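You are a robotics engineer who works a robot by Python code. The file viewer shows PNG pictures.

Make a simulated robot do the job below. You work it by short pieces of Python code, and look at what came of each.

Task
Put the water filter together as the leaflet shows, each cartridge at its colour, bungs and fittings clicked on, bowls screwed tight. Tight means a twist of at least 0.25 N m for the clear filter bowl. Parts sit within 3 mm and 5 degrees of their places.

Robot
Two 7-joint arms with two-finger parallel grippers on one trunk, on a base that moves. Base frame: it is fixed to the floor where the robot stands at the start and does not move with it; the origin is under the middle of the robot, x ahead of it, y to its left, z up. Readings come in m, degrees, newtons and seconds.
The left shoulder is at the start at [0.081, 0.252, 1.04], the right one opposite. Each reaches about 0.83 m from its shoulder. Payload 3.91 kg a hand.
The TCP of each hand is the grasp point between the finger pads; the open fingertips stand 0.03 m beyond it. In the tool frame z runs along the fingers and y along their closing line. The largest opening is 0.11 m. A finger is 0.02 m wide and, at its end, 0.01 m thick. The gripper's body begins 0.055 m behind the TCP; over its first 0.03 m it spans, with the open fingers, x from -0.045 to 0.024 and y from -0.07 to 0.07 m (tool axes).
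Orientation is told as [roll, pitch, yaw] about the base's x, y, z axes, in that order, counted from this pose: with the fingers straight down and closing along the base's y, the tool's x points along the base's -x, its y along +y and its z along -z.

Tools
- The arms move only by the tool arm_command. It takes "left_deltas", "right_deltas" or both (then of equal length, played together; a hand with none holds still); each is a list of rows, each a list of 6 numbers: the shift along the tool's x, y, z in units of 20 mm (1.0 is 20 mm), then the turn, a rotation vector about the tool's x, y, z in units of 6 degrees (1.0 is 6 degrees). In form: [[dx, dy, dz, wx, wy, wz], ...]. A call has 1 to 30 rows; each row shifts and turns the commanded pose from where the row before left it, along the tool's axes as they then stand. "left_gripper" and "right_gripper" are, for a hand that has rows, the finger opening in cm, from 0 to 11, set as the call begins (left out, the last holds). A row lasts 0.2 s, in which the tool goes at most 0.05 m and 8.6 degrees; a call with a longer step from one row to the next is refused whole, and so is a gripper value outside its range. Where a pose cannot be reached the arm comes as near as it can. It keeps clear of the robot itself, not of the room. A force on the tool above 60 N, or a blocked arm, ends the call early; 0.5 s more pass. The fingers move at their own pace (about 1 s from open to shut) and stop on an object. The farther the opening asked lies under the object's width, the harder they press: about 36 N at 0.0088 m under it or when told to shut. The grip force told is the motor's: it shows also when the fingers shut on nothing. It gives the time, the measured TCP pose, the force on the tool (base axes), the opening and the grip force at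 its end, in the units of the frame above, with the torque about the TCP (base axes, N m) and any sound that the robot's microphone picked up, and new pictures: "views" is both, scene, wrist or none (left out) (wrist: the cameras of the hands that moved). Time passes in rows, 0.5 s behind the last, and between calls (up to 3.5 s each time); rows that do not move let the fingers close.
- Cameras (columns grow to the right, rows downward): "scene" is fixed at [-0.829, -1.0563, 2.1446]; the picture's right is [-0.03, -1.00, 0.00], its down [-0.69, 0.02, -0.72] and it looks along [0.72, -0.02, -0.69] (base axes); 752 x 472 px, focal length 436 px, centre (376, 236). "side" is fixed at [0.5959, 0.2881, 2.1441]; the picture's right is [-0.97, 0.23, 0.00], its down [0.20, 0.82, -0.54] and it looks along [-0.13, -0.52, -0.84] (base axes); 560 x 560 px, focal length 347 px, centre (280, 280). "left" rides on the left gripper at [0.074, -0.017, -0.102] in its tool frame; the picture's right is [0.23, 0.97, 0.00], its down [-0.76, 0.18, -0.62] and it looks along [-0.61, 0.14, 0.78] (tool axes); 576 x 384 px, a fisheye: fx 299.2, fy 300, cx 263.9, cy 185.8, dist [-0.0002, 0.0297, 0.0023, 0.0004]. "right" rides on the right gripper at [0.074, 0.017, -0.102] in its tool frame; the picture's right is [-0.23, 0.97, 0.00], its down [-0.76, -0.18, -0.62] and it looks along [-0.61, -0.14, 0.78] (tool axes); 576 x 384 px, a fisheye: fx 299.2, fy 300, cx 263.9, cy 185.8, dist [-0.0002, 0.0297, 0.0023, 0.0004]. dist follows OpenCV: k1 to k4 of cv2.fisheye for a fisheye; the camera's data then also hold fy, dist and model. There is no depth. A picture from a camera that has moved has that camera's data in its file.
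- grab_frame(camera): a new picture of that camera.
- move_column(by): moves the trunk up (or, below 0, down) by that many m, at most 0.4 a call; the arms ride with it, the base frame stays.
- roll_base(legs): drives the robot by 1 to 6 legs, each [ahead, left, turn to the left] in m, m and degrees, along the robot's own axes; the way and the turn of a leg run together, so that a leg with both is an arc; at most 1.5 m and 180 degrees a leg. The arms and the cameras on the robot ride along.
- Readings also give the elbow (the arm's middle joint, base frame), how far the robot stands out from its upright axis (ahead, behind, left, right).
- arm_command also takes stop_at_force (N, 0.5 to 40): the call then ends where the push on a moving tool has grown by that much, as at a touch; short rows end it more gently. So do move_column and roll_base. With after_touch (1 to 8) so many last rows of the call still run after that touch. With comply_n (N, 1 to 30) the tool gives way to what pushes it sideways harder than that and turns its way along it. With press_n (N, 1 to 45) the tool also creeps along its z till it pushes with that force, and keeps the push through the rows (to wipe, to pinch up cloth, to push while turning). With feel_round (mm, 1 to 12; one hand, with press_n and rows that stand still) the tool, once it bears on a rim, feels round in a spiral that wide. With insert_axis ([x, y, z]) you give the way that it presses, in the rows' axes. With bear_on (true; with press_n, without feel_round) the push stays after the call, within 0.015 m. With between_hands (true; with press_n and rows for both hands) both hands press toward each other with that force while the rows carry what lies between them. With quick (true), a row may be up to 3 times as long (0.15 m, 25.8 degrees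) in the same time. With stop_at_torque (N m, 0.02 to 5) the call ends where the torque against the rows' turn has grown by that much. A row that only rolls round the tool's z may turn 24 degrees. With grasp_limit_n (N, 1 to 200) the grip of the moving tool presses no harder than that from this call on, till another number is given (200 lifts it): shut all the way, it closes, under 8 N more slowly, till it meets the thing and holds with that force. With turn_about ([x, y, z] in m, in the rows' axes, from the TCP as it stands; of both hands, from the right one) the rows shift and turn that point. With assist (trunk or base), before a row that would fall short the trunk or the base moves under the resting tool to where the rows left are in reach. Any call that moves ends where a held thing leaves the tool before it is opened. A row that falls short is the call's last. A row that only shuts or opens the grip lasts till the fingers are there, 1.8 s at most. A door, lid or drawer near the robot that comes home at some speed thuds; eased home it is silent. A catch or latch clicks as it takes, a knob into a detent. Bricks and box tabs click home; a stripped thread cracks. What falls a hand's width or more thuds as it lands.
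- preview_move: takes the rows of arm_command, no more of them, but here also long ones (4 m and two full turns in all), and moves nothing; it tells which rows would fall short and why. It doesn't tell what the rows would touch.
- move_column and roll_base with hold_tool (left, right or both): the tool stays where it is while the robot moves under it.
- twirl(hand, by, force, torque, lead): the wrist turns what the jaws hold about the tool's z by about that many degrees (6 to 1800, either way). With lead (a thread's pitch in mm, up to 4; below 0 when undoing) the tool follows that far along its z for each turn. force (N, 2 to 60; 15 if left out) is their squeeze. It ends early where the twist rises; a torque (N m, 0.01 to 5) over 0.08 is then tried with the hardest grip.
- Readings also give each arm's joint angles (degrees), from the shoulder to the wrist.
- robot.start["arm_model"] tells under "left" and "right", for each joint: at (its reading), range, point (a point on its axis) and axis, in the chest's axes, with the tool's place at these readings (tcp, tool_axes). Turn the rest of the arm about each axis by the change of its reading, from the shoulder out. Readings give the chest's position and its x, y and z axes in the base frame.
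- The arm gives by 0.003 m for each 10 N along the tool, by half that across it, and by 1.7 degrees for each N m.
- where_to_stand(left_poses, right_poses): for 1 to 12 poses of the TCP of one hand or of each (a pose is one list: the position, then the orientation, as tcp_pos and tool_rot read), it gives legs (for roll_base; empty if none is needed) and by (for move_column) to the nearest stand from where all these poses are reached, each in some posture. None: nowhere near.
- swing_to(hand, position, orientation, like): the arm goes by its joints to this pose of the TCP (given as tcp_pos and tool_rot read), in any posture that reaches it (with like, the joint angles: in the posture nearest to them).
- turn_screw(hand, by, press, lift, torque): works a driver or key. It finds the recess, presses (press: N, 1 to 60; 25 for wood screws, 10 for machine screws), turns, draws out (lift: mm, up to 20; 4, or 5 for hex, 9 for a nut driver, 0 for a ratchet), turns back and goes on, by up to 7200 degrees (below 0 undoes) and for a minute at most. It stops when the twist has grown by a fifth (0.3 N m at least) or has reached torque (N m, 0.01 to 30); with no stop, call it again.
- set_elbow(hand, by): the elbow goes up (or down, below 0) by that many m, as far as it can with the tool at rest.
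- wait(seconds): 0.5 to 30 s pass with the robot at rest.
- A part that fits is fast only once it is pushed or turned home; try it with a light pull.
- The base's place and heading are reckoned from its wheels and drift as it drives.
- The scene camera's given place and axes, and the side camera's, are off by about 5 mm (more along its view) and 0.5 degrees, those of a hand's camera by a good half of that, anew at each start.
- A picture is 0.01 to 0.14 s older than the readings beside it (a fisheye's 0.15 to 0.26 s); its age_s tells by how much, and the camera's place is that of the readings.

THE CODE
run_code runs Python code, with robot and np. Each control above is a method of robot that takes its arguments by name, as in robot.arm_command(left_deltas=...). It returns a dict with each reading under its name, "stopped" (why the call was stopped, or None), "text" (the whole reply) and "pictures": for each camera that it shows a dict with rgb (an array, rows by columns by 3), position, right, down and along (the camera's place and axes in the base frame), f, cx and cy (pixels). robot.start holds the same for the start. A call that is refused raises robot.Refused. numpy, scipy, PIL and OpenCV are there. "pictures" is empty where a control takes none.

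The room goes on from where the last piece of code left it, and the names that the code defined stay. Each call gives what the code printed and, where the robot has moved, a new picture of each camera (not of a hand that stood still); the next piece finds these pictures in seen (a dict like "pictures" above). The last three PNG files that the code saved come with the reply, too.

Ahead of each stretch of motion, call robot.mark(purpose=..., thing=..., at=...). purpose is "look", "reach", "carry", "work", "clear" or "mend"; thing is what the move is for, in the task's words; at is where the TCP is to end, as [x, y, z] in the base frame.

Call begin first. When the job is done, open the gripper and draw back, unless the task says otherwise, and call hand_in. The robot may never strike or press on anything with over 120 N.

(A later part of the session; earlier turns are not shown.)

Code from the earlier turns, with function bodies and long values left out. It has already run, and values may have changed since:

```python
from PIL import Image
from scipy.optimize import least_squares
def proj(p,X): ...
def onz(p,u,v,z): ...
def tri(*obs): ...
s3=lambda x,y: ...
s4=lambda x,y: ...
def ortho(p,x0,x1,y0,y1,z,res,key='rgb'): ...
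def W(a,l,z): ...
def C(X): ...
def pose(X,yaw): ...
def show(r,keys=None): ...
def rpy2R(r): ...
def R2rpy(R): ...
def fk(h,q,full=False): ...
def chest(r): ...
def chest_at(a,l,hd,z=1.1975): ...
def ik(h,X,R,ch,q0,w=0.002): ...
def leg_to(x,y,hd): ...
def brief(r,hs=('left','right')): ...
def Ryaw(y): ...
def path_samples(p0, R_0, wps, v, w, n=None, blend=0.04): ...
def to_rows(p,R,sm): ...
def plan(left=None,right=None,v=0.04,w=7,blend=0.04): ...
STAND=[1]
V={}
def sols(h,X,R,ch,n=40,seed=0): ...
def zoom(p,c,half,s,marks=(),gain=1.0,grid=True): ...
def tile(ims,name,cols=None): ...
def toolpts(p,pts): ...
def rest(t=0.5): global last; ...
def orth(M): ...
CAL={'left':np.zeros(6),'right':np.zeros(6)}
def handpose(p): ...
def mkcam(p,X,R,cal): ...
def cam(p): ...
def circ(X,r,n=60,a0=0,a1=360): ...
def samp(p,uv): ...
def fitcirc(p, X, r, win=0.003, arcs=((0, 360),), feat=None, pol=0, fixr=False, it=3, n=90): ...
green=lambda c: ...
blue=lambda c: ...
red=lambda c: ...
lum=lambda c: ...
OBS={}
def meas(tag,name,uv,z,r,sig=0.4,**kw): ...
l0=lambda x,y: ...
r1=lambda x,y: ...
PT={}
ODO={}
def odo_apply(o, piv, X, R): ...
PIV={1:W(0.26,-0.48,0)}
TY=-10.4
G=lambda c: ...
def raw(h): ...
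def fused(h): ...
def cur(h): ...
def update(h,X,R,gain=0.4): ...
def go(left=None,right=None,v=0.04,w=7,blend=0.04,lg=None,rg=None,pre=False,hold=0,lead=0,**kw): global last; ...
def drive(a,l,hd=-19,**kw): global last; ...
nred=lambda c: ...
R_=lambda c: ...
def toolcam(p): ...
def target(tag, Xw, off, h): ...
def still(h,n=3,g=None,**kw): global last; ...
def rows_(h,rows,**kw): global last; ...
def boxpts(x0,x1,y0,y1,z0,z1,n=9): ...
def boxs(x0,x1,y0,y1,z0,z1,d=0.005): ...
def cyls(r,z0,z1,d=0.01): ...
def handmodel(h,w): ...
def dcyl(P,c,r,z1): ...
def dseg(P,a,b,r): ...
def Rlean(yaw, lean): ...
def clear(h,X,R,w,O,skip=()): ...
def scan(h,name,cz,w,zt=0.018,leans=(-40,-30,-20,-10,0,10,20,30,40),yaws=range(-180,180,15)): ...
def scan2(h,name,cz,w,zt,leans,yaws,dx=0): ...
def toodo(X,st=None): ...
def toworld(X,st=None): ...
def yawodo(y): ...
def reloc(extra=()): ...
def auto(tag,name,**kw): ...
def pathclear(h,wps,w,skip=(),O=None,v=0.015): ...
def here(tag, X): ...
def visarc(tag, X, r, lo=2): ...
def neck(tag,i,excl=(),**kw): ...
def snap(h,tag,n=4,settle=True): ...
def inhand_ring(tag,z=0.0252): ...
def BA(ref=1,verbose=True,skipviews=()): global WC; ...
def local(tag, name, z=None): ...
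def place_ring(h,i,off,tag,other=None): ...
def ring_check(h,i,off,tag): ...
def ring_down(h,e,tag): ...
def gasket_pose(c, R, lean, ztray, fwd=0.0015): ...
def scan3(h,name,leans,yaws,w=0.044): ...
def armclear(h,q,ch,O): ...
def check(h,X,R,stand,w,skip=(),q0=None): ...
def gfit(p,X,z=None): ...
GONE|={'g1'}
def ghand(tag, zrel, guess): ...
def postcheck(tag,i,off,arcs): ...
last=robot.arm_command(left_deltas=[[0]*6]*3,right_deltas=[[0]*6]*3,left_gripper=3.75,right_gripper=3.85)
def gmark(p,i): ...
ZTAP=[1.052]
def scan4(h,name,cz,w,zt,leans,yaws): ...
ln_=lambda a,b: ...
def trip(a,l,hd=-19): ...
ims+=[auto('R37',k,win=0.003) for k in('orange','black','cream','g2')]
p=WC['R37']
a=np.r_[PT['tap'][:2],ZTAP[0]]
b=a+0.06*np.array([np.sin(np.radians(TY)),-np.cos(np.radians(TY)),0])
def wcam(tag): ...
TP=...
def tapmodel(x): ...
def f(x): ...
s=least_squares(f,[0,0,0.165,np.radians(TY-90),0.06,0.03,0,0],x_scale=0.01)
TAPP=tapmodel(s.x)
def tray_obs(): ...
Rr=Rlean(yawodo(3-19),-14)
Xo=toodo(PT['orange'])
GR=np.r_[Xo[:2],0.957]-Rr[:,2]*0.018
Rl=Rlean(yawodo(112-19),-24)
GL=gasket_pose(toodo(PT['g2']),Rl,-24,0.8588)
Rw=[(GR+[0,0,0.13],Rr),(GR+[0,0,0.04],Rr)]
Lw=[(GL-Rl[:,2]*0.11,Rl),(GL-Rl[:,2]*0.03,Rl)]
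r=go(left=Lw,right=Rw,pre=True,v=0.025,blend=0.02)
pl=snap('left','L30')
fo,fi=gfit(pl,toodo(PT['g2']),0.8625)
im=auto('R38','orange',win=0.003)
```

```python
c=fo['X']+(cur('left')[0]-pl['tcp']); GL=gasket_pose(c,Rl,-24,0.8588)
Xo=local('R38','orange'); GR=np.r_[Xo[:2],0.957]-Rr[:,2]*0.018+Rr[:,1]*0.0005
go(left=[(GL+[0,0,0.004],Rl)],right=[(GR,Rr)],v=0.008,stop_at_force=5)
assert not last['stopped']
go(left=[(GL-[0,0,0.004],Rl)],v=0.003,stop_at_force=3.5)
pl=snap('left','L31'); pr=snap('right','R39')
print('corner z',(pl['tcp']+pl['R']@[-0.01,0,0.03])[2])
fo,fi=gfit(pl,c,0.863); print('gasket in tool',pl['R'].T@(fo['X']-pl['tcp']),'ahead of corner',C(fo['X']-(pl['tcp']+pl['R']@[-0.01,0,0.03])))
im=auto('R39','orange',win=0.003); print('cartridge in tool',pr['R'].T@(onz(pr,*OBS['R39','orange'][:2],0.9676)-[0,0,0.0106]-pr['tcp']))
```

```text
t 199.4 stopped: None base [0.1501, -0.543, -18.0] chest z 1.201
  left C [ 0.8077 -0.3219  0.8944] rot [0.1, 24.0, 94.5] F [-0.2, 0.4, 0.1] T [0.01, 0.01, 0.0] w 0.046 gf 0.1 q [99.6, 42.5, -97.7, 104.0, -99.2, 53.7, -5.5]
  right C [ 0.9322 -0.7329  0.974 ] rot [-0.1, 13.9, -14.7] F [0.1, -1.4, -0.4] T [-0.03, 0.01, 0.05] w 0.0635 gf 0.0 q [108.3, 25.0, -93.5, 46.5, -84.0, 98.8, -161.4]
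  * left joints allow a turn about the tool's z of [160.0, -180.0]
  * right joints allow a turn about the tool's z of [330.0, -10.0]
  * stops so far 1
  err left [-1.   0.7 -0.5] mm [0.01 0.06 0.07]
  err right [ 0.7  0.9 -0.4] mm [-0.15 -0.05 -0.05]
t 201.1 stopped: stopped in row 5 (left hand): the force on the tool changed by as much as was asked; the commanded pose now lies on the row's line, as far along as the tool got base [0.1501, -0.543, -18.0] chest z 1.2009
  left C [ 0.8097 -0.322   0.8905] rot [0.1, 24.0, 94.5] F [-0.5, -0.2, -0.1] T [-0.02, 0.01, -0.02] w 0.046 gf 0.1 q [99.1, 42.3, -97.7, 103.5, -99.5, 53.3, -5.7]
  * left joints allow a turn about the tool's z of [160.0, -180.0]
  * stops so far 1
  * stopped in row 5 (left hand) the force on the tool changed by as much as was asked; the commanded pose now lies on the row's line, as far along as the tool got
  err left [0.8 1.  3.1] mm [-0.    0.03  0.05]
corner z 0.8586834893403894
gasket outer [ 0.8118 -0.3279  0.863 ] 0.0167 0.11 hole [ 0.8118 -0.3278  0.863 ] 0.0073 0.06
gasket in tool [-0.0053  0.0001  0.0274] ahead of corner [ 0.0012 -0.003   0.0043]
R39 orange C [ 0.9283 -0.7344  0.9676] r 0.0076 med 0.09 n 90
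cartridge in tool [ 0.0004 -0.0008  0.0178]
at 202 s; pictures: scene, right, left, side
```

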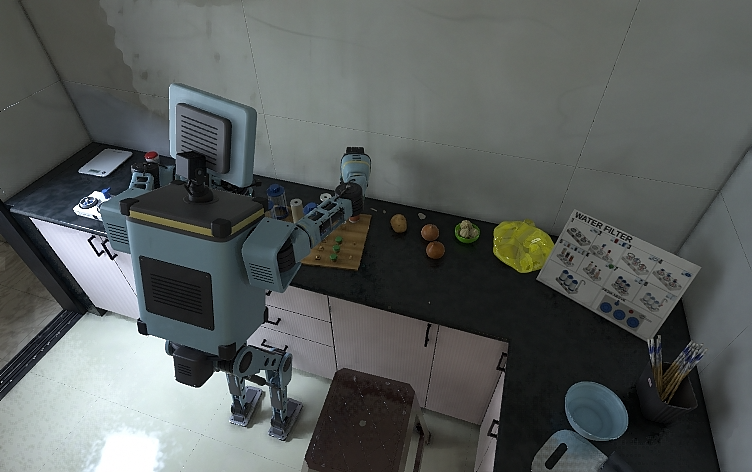

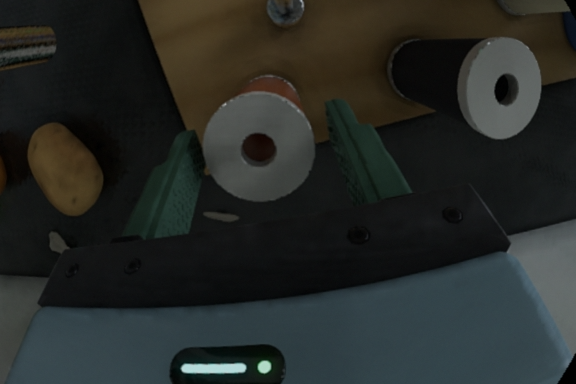

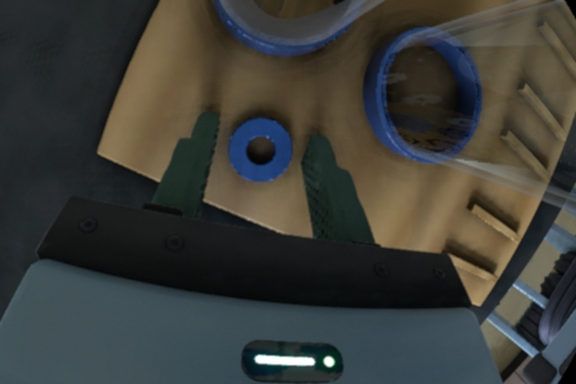

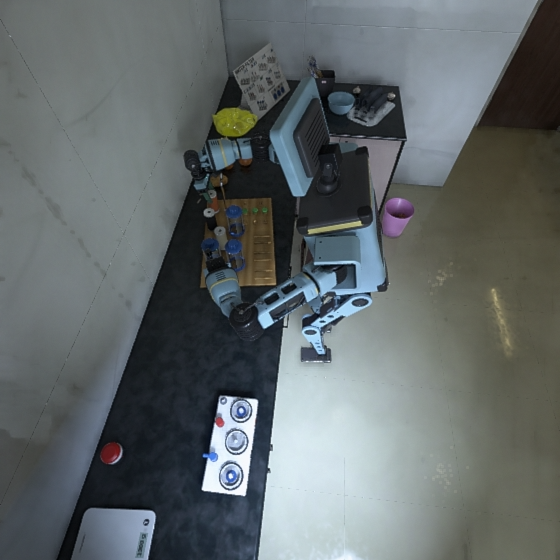

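```python
still('left',6,g=0,grasp_limit_n=18)
still('right',5,g=0,grasp_limit_n=40)
pl=snap('left','L32'); pr=snap('right','R40')
GONE|={'g2','orange'}
def held_cyl(h,c,r,z0,z1):
    X,R=cur(h); return (np.r_[c[:2],0]+cyls(r,z0,z1,0.01)-X)@R
def pathclear(h,wps,w,skip=(),O=None,v=0.015,held=None,blend=0.02):
    O=O or tray_obs(); p0,R_0=cur(h); n=path_samples(p0,R_0,wps,v,3); res=[]; hr=[]
    for X,R in path_samples(p0,R_0,wps,v,3,n,blend):
        Xw,Rw_=odo_apply(ODO[STAND[0]],PIV[STAND[0]],X,R); res.append(clear(h,Xw,Rw_,w,O,skip))
        if held is not None: hr.append(min((round(float(fn(Xw+held@Rw_.T).min()),4),k) for k,fn in O.items() if k not in skip))
    return min(res),(min(hr) if hr else None)
Xr,Rr=cur('right'); Xl,Rl=cur('left'); held=held_cyl('right',Xo,0.025,0.859,0.968)
Rw=[(Xr+[0,0,0.06],Rr),(W(0.925,-0.80,1.05),Rr),(W(0.895,-0.865,1.06),Rr),(W(0.80,-0.86,1.07),Rr),(W(0.66,-0.74,1.09),Rlean(-19,-14))]
Lw=[(Xl+[0,0,0.01],Rl),(Xl-Rl[:,2]*0.08,Rl),(W(0.72,-0.27,1.01),Rl)]
print(pathclear('right',Rw,0.05,held=held),pathclear('left',Lw,0.032))
r=go(left=Lw,right=Rw,pre=True,v=0.03,blend=0.02)
```

```text
t 203.5 stopped: None base [0.1501, -0.543, -18.0] chest z 1.201
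  left C [ 0.8097 -0.3221  0.8906] rot [0.1, 24.0, 94.5] F [-0.1, 0.1, 0.4] T [0.02, 0.01, 0.02] w 0.033 gf 16.6 q [99.1, 42.3, -97.7, 103.5, -99.5, 53.3, -5.7]
  * left_mean force [-0.04, 0.12, 0.23]
  * right_mean force [0.1, -0.01, -0.04]
  * left joints allow a turn about the tool's z of [160.0, -180.0]
  * stops so far 1
t 204.9 stopped: None base [0.1501, -0.543, -18.0] chest z 1.201
  right C [ 0.9321 -0.7332  0.9741] rot [0.0, 13.9, -14.7] F [-0.1, -0.2, -0.1] T [0.01, 0.0, -0.02] w 0.0482 gf 35.6 q [108.3, 25.0, -93.5, 46.5, -84.0, 98.9, -161.4]
  * left_mean force [-0.14, -0.09, -0.26]
  * right_mean force [0.1, -0.32, -0.01]
  * right joints allow a turn about the tool's z of [330.0, -10.0]
  * stops so far 1
((0.0154, 'tap'), (0.015, 'tap')) ((0.0215, 'bowl2'), None)
18 rows: every row is in reach
at 205 s; pictures: scene, right, left, side
```

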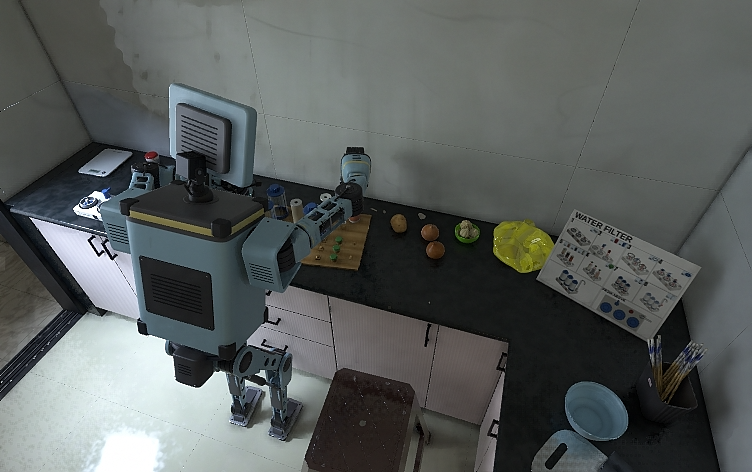

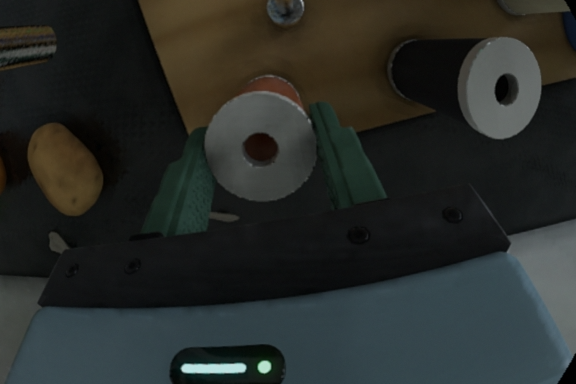

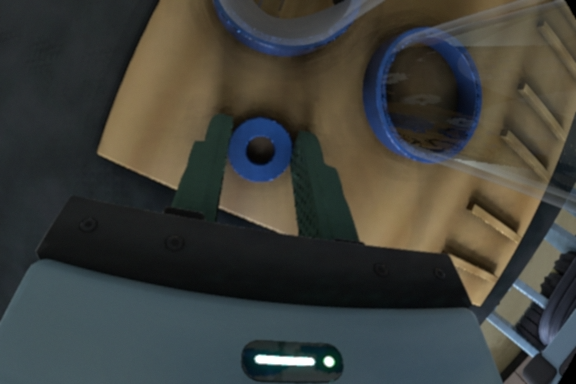

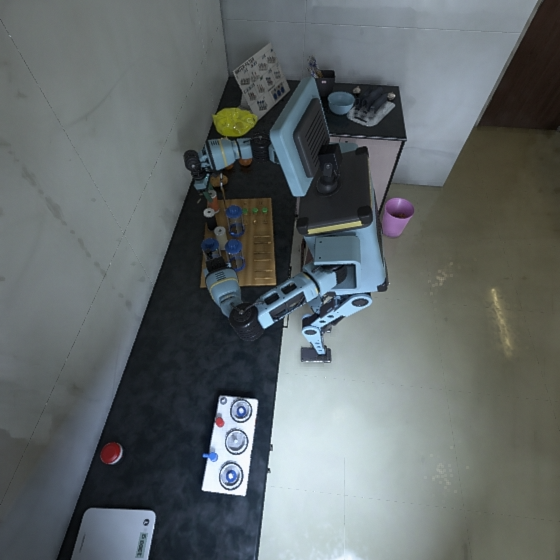

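```python
robot.mark(purpose='carry',thing='blue gasket and orange cartridge',at=[float(x) for x in W(0.62,0.31,0.94)])
go(left=Lw,right=Rw,v=0.028,blend=0.02)
assert not last['stopped'] and last['left_grip_width']>0.028 and last['right_grip_width']>0.045
pr=snap('right','R41')
trip(0.27,0.13)
pl=snap('left','L33'); pr=snap('right','R42')
```

```text
t 209.8 stopped: None base [0.1501, -0.543, -18.0] chest z 1.2027
  left C [ 0.7208 -0.2707  1.01  ] rot [0.0, 24.0, 94.5] F [-0.1, -0.4, 0.2] T [-0.01, 0.02, -0.01] w 0.0303 gf 17.6 q [109.7, 60.6, -91.6, 128.2, -91.4, 64.5, -0.2]
  right C [ 0.6595 -0.74    1.0896] rot [-0.2, 14.0, -19.1] F [0.1, -0.1, -1.8] T [-0.01, 0.0, 0.01] w 0.0482 gf 35.7 q [121.4, 64.3, -87.7, 125.3, -66.1, 103.5, -114.5]
  * left joints allow a turn about the tool's z of [170.0, -170.0]
  * right joints allow a turn about the tool's z of [290.0, -60.0]
  * stops so far 1
  err left [ 0.1 -0.5  0.1] mm [0.03 0.03 0.07]
  err right [-0.4 -0.2 -0.7] mm [-0.13  0.12 -0.12]
leg [-0.036  0.594  0.376]
t 215.8 stopped: None base [0.288, 0.0196, -17.5] chest z 1.2021
  left C [0.6692 0.3067 1.0104] rot [0.0, 23.9, 94.7] F [1.0, 0.3, 0.6] T [0.04, -0.03, 0.0] w 0.0303 gf 17.4 q [109.7, 60.7, -91.7, 128.3, -91.4, 64.5, -0.2]
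  right C [ 0.6101 -0.1606  1.0899] rot [-0.1, 14.0, -18.9] F [-0.1, -0.8, -2.1] T [-0.02, -0.03, -0.02] w 0.0482 gf 36.0 q [121.4, 64.2, -87.7, 125.2, -66.1, 103.5, -114.5]
  * stops so far 1
predicted ODO [-0.      0.0021 -0.024 ]
at 217 s; pictures: scene, right, left, side
```

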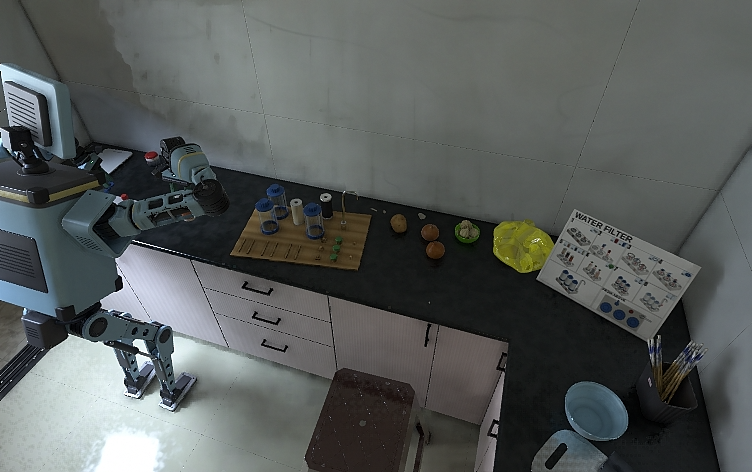

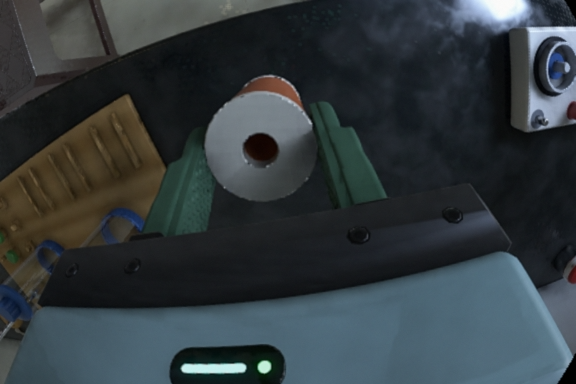

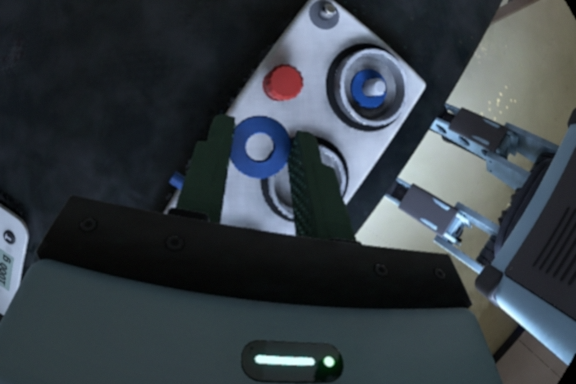

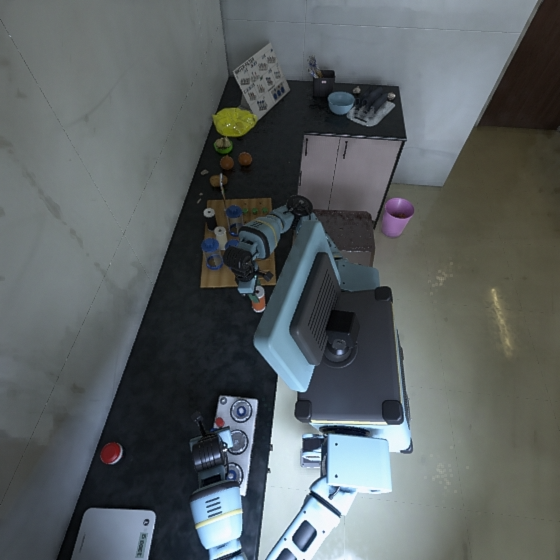

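```python
tile([zoom(V['L32'],(260,147),45,9,gain=2),zoom(V['L33'],(260,147),45,9,gain=1.5)],'b.png')
reloc([('L33','p3',377,87),('L33','sgrey',324,14),('R42','p3',566,68)])
ims=[neck('L33',3),auto('L33','sgrey',arcs=((-20,200),)),neck('R42',3),auto('R42','sgrey',arcs=((100,350),))]
reloc()
aL,bL,i1=ghand('L33',-0.0295,(260,146)); aL0,bL0,i2=ghand('L32',-0.0295,(260,149))
tile(ims+[i1,i2],'a.png',6)
```

```text
ODO 10 [ 0.004   0.0077 -0.021 ] res [('L33', 'p3', [1.4, -0.2]), ('L33', 'sgrey', [-0.9, -0.3]), ('R42', 'p3', [2.2, -0.1])]
L33 n3 C [0.614  0.2093 0.9079] r 0.0281 med 0.17 n 144
L33 sgrey C [0.6822 0.1826 0.8916] r 0.0131 med 0.07 n 55
R42 n3 C [0.6143 0.2072 0.9079] r 0.0282 med 0.26 n 88
R42 sgrey C [0.6828 0.1804 0.8916] r 0.0132 med 0.24 n 62
ODO 10 [ 0.0049  0.0105 -0.0268] res [('L33', 'n3', [0.0, -0.1]), ('L33', 'sgrey', [-0.0, -0.8]), ('R42', 'n3', [1.0, -0.2]), ('R42', 'sgrey', [0.8, -0.3])]
L33 hole [-0.0048 -0.0008  0.0301] 0.0073 0.12 outer [-0.0056 -0.0003  0.0298] 0.0163 0.17
L32 hole [-0.0053 -0.0001  0.0299] 0.007 0.37 outer [-0.0066  0.0002  0.0294] 0.0171 0.11
at 217 s; pictures: b.png, a.png
```

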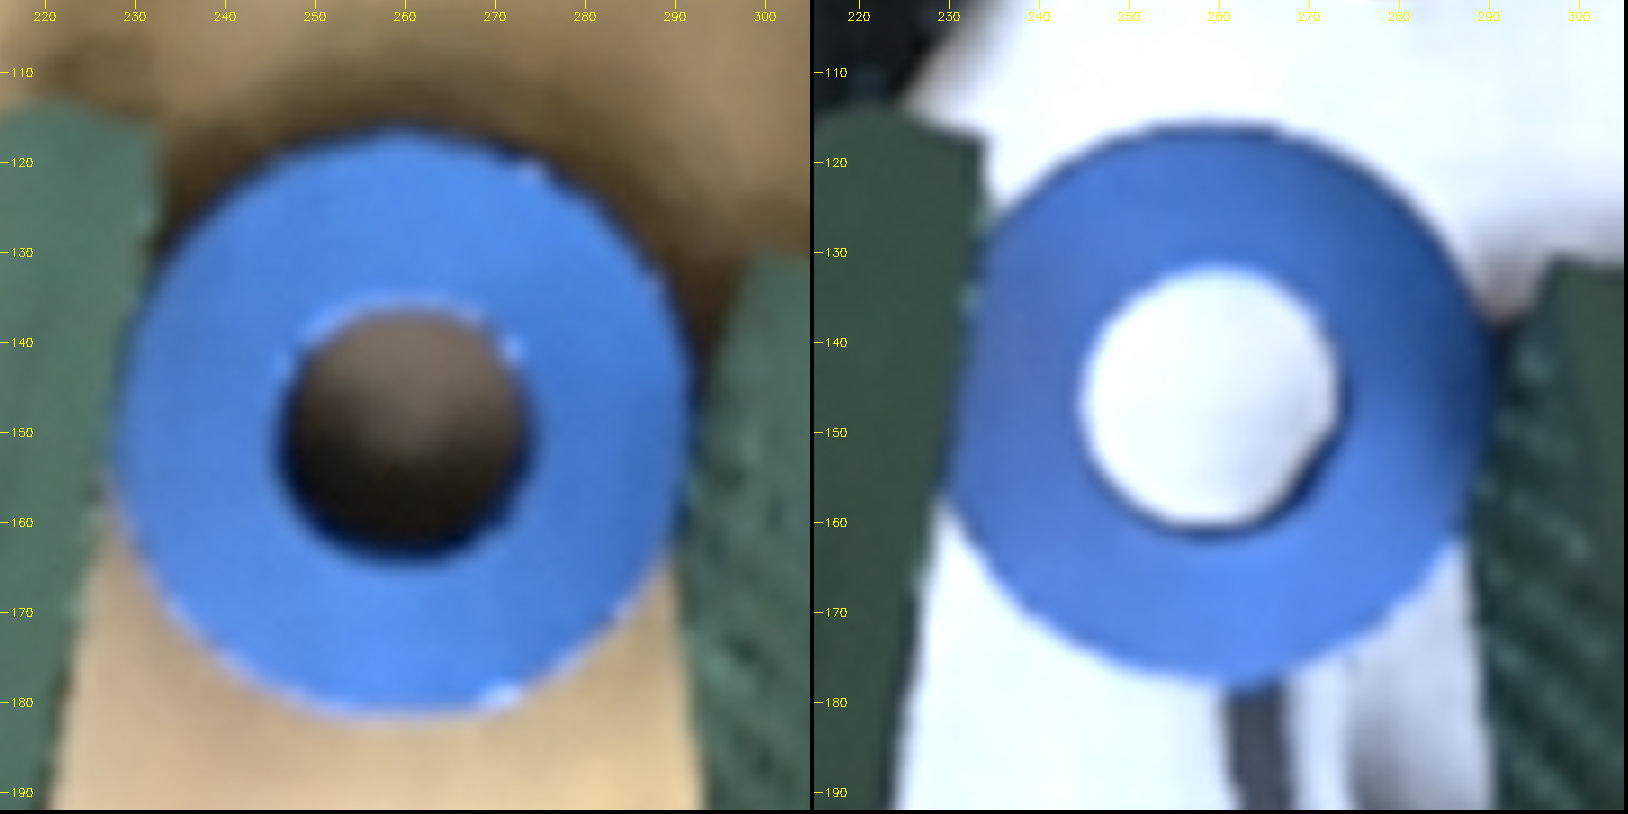

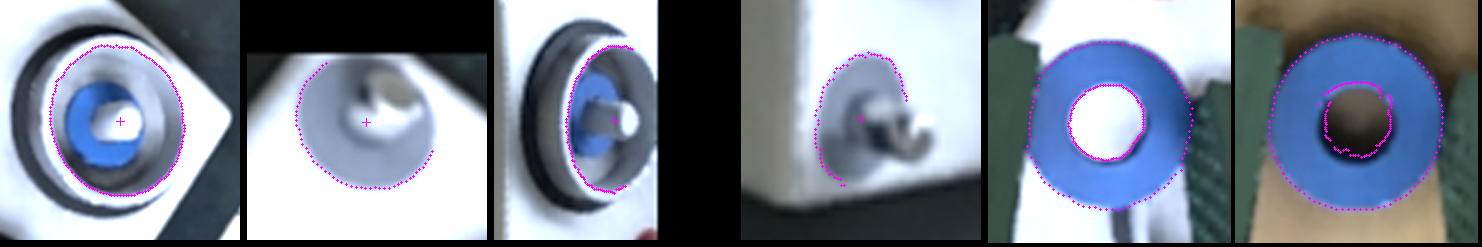

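```python
offL=np.array([-0.0049,-0.0007,0.0305]); Rl=Rlean(94,-24)
GL=toodo(PT['p2'])-Rl@offL
Lw=[(GL+[0,0,0.035],Rl),(GL+[0,0,0.008],Rl)]
r=go(left=Lw,pre=True,v=0.02,blend=0.015); assert 'short' not in r['text']
go(left=Lw,v=0.02,blend=0.015)
pl=snap('left','L34')
aL,bL,i1=ghand('L34',-0.0301,(260,146))
eL,i2=postcheck('L34',2,aL,((265,345),(55,130)))
tile([i2,i1],'a.png')
```

```text
7 rows: every row is in reach
t 218.6 stopped: None base [0.2881, 0.0194, -17.5] chest z 1.2018
  left C [0.6107 0.3134 0.954 ] rot [0.1, 24.0, 94.3] F [-0.1, 0.5, -0.3] T [0.04, -0.02, 0.0] w 0.0303 gf 17.2 q [101.3, 66.6, -95.5, 138.7, -104.9, 59.8, 5.5]
  * left joints allow a turn about the tool's z of [180.0, -170.0]
  * stops so far 1
  err left [ 0.9 -1.   0.6] mm [-0.01  0.1   0.24]
L34 hole [-0.0059 -0.0003  0.0303] 0.0066 0.19 outer [-0.0059 -0.0006  0.0303] 0.0167 0.25
L34 neck-part [  0.8  -0.1 -15.5] 0.028 0.17 vs map [  0.2   0.3 -15.5]
at 219 s; pictures: scene, left, side, a.png
```

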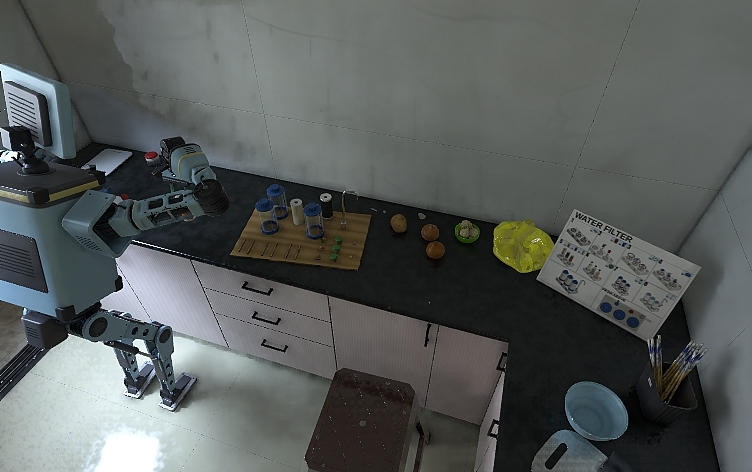

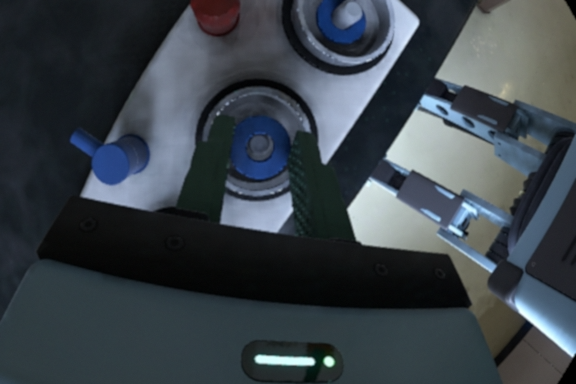

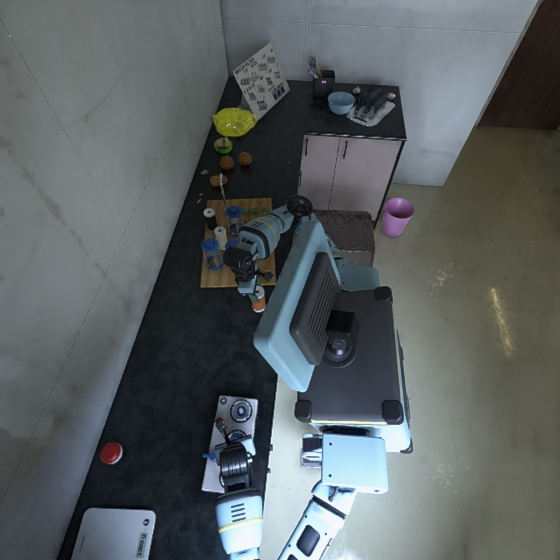

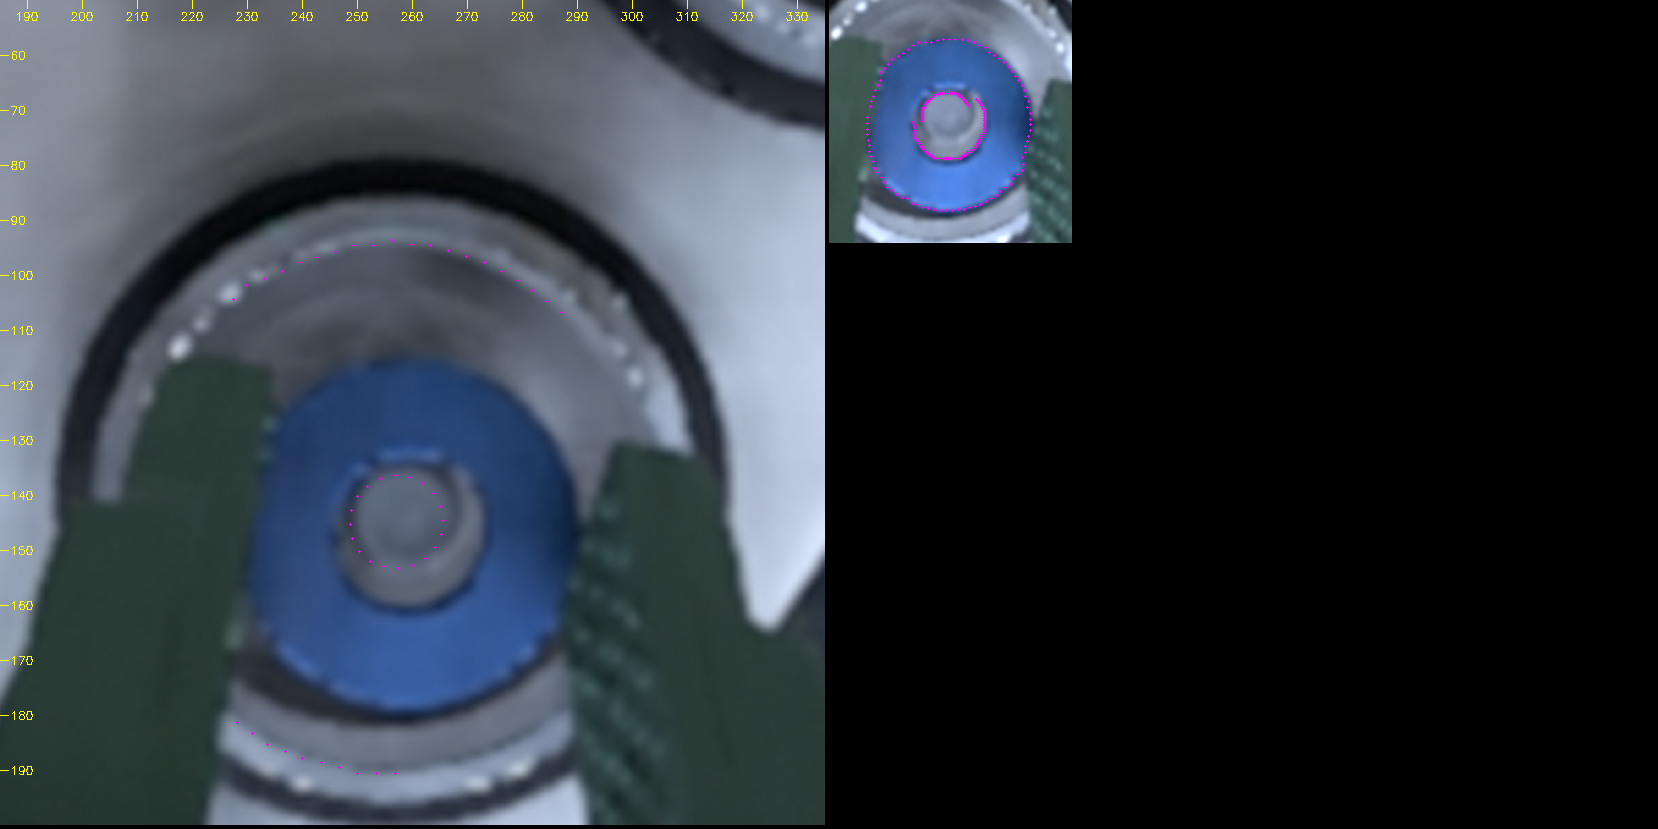

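```python
import inspect
print(C(cur('left')[0]), C(cur('right')[0]))
```

```text
[0.6089 0.3138 0.9533] [ 0.6107 -0.1627  1.0903]
at 219 s; pictures: none, as the robot has not moved
```

```python
p=snap('left','L35',settle=False)
Image.fromarray(p['rgb']).save('a.png')
e,im=postcheck('L35',2,np.array([-0.0059,-0.0004,0.0303]),None)
tile([im],'b.png')
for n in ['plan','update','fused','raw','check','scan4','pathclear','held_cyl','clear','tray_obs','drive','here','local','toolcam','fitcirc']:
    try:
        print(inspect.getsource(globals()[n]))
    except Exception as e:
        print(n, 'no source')
```

```text
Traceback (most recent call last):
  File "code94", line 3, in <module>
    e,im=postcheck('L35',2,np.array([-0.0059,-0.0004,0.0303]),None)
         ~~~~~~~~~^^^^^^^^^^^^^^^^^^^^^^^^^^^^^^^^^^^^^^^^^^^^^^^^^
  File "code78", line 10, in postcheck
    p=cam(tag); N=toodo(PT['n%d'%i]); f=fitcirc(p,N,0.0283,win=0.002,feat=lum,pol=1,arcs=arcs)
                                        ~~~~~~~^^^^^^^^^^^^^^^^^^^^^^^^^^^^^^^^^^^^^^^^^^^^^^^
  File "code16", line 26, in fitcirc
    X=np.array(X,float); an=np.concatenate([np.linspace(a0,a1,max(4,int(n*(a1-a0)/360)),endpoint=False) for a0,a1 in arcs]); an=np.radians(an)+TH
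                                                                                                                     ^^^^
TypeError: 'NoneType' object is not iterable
at 219 s; pictures: a.png
```

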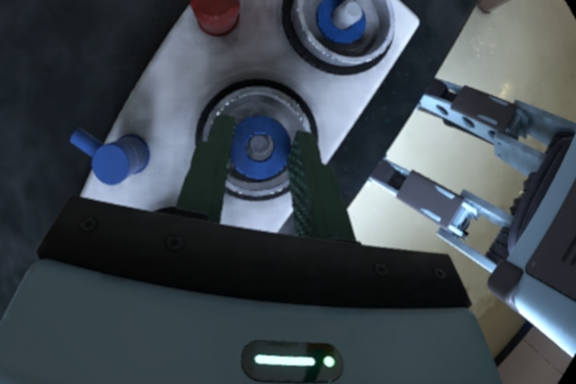

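```python
tile([zoom(p,(260,140),(50,50),8)],'b.png')
```

```text
at 219 s; pictures: b.png
```

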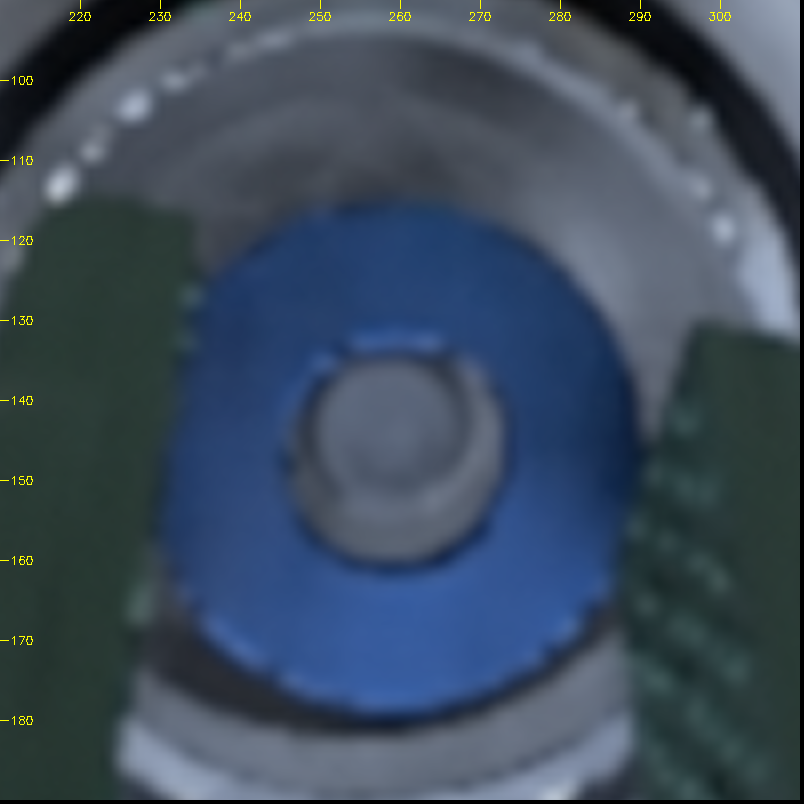

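```python
X,R=cur('left'); Xt=X+W(0.0005,-0.0003,-0.0125)
robot.mark(purpose='carry',thing='blue gasket',at=[float(x) for x in Xt])
r=go(left=[(Xt,R)],v=0.003,stop_at_force=5)
p=snap('left','L36'); tile([zoom(p,(260,140),(70,70),6)],'b.png')
```

```text
t 220.5 stopped: None base [0.2881, 0.0194, -17.5] chest z 1.2018
  left C [0.6088 0.3105 0.9415] rot [0.1, 24.0, 94.3] F [0.7, -0.6, -0.5] T [0.02, -0.04, 0.02] w 0.0303 gf 17.4 q [99.5, 66.2, -96.2, 138.1, -107.2, 58.8, 5.6]
  * left joints allow a turn about the tool's z of [180.0, -170.0]
  * stops so far 1
  err left [-1.4 -1.6  1. ] mm [-0.03  0.02  0.12]
at 221 s; pictures: scene, left, side, b.png
```

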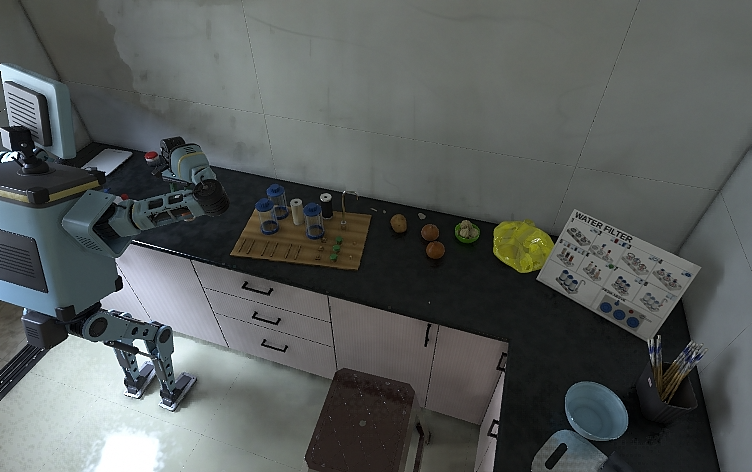

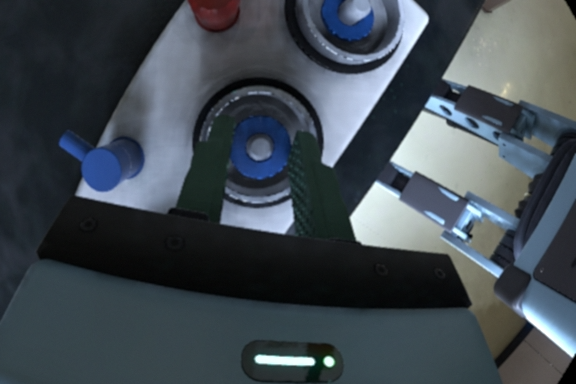

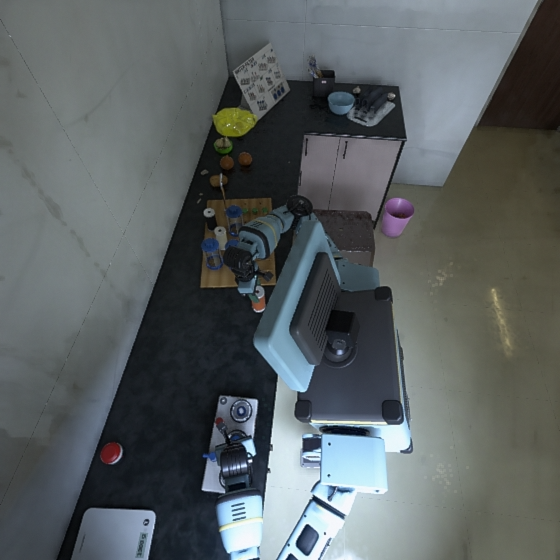

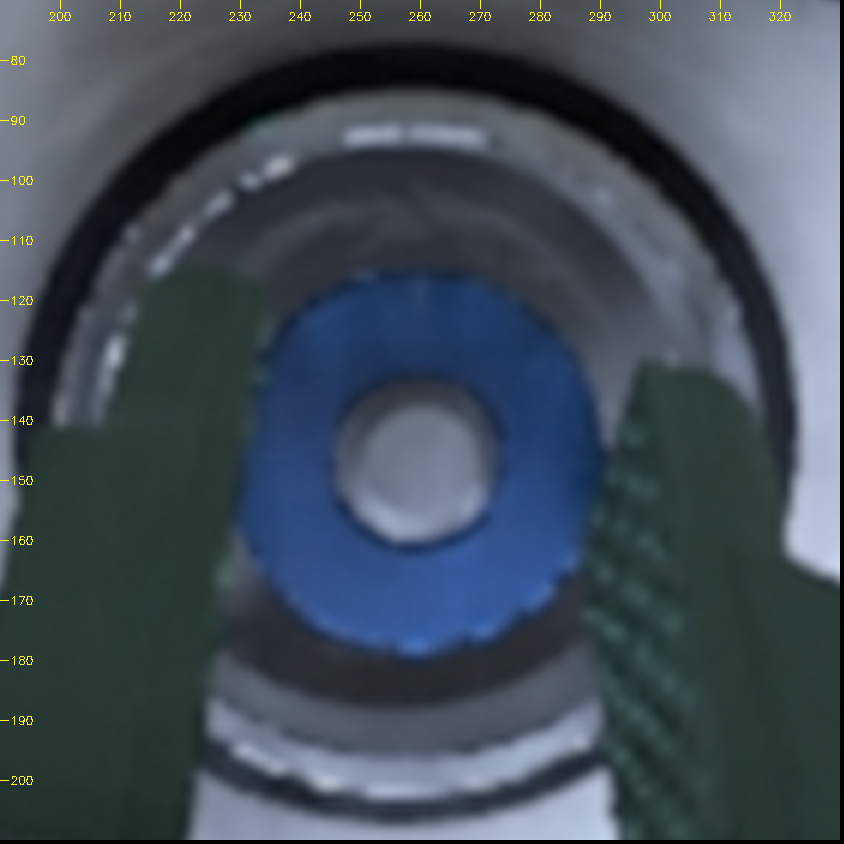

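```python
X,R=cur('left')
robot.mark(purpose='clear',thing='blue gasket',at=[float(x) for x in X])
still('left',2,g=3.8)
p=snap('left','L37'); tile([zoom(p,(260,140),(70,70),6,marks=gmark(p,2))],'b.png')
```

```text
t 221.8 stopped: None base [0.2881, 0.0194, -17.5] chest z 1.2018
  left C [0.6088 0.3104 0.9416] rot [0.1, 24.0, 94.3] F [-0.1, -0.3, -0.8] T [0.0, -0.01, 0.0] w 0.0384 gf 0.0 q [99.5, 66.2, -96.2, 138.1, -107.1, 58.8, 5.6]
  * left_mean force [-0.16, 0.25, -0.14]
  * right_mean force [-0.3, -0.04, -1.75]
  * left joints allow a turn about the tool's z of [180.0, -170.0]
  * stops so far 1
at 222 s; pictures: scene, left, side, b.png
```

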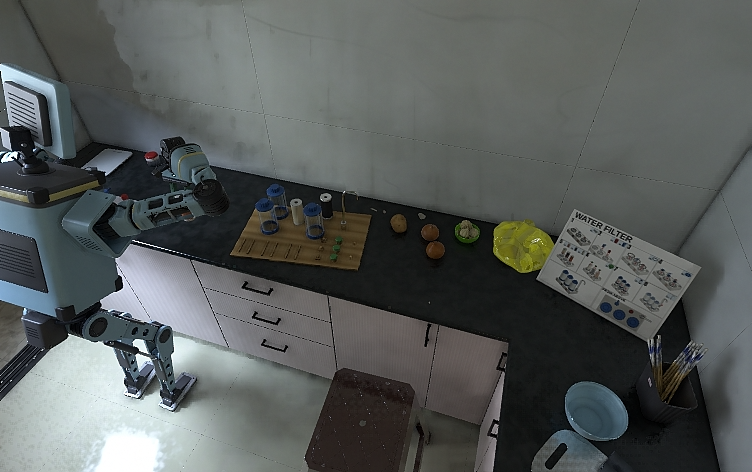

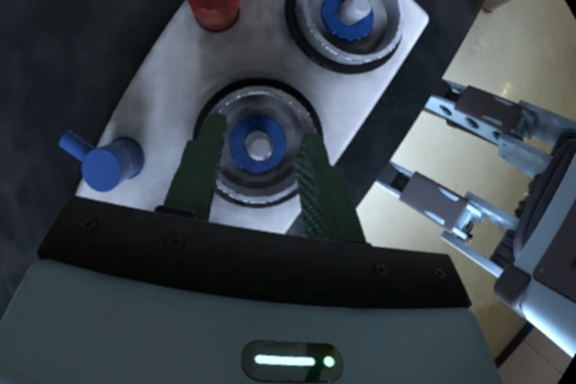

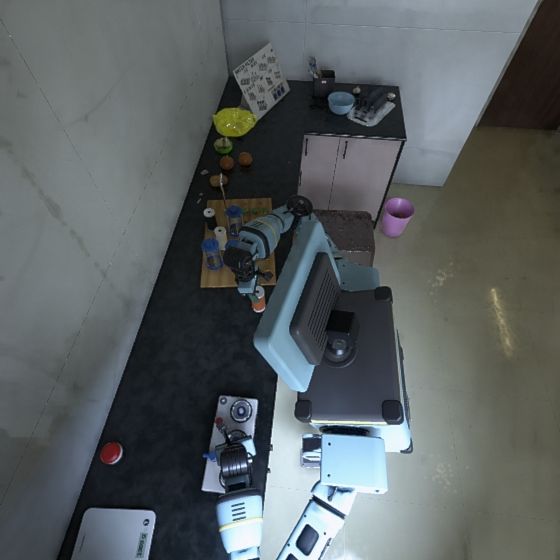

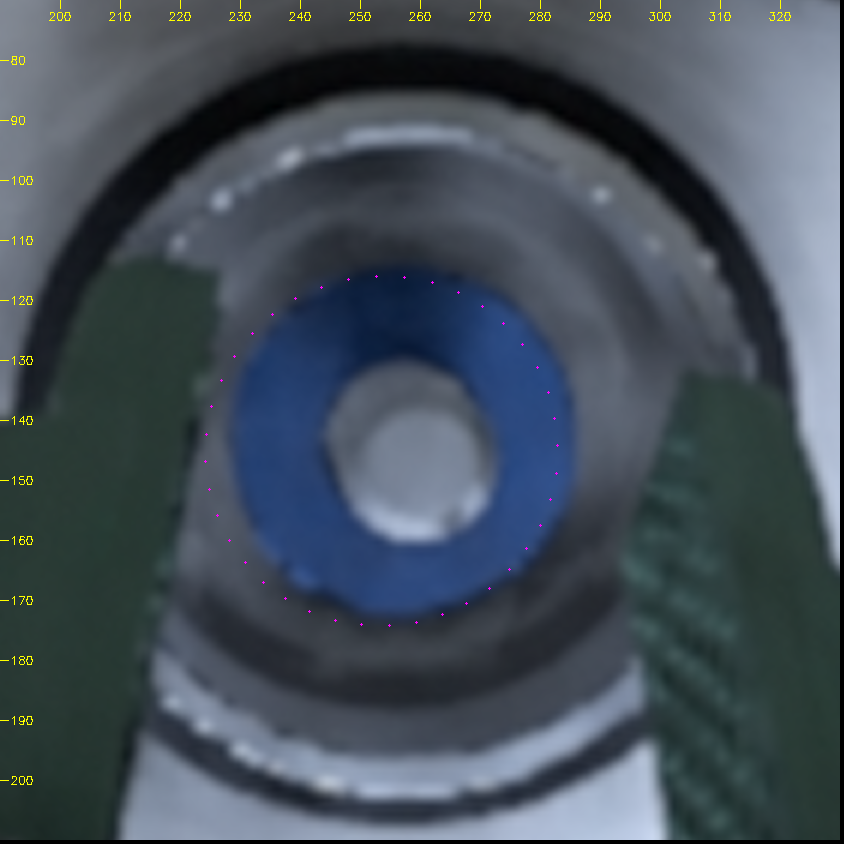

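```python
print(GONE)
st=(0.295,-0.47,-19)
for y in(-10,5,20,35,50):
    print('yaw',y); check('left',np.r_[PT['cream'][:2],0.972],Ryaw(y-19),st,0.07,skip=('cream',))
for y in(-30,-15,0,15):
    print('yaw',y); check('right',np.r_[PT['black'][:2],0.972],Ryaw(y-19),st,0.07,skip=('black',))
p=snap('right','R43',settle=False)
Image.fromarray(p['rgb']).save('a.png')
```

```text
{'red', 'r1', 'orange', 'g2', 'g3', 'elb', 'r3', 'r2', 'g1'}
yaw -10
left (0.295, -0.47, -19) q [ 110.   -0.  -94.   67.  -89.   86. -122.] err 0.0000 0.0 margin 23 hand (0.0138, 'bowl2') arm (0.085, 'bowl1')
yaw 5
left (0.295, -0.47, -19) q [ 110.   -0.  -94.   67.  -89.   86. -107.] err 0.0000 0.0 margin 23 hand (0.0127, 'bowl2') arm (0.085, 'bowl1')
yaw 20
left (0.295, -0.47, -19) q [110.  -0. -94.  67. -89.  86. -92.] err 0.0000 0.0 margin 23 hand (0.0153, 'bowl2') arm (0.086, 'bowl1')
yaw 35
left (0.295, -0.47, -19) q [110.  -0. -94.  67. -89.  86. -77.] err 0.0000 0.0 margin 23 hand (0.0151, 'bowl2') arm (0.086, 'bowl1')
yaw 50
left (0.295, -0.47, -19) q [110.  -0. -94.  67. -89.  86. -62.] err 0.0000 0.0 margin 23 hand (0.0256, 'bowl2') arm (0.086, 'bowl1')
yaw -30
right (0.295, -0.47, -19) q [ 105.   24.  -85.   71.  -96.   91. -103.] err 0.0000 0.0 margin 24 hand (0.0492, 'tap') arm (0.04, 'tap')
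yaw -15
right (0.295, -0.47, -19) q [ 105.   24.  -86.   71.  -95.   90. -118.] err 0.0000 0.0 margin 25 hand (0.0442, 'bowl3') arm (0.04, 'tap')
yaw 0
right (0.295, -0.47, -19) q [ 106.   24.  -86.   71.  -95.   90. -133.] err 0.0000 0.0 margin 25 hand (0.044, 'bowl3') arm (0.04, 'tap')
yaw 15
right (0.295, -0.47, -19) q [ 106.   24.  -86.   71.  -95.   90. -148.] err 0.0000 0.0 margin 24 hand (0.044, 'bowl3') arm (0.04, 'tap')
at 222 s; pictures: a.png
```

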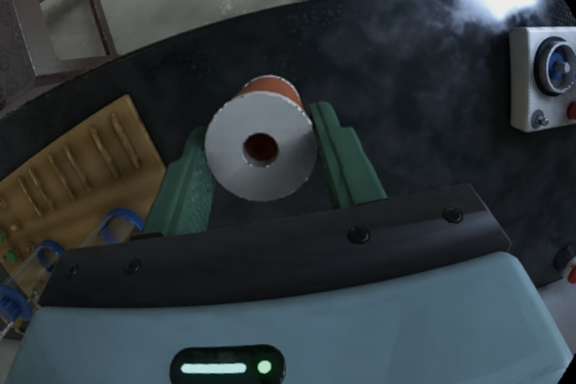

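```python
p=cam('R43')
top=p['tcp']+p['R']@np.array([0.0004,-0.0008,0.0178])+[0,0,0.0106]
bot=top-[0,0,0.1086]
ft=fitcirc(p,top,0.025,win=0.002,feat=lum,pol=-1,arcs=((-70,70),))
fh=fitcirc(p,top,0.0075,win=0.002,feat=lum,pol=1)
fb=fitcirc(p,bot,0.025,win=0.003,feat=lum,pol=-1,arcs=((130,230),),fixr=True)
for f,x in((ft,top),(fh,top),(fb,bot)): print((C(f['X']-x)*1000).round(1),round(f['r'],4),round(f['med'],2),f['n'])
tile([zoom(p,(262,130),(75,75),6,marks=[proj(p,circ(top,0.025)),proj(p,circ(top,0.0075,20)),proj(p,circ(bot,0.025))]),zoom(p,(262,130),(75,75),6,marks=[ft['pts'],fh['pts'],fb['pts']])],'b.png')
```

```text
[0.5 0.6 0. ] 0.0242 0.1 35
[0.1 0.8 0. ] 0.0076 0.07 90
[ 0.1 -0.4  0. ] 0.025 0.1 25
at 222 s; pictures: b.png
```

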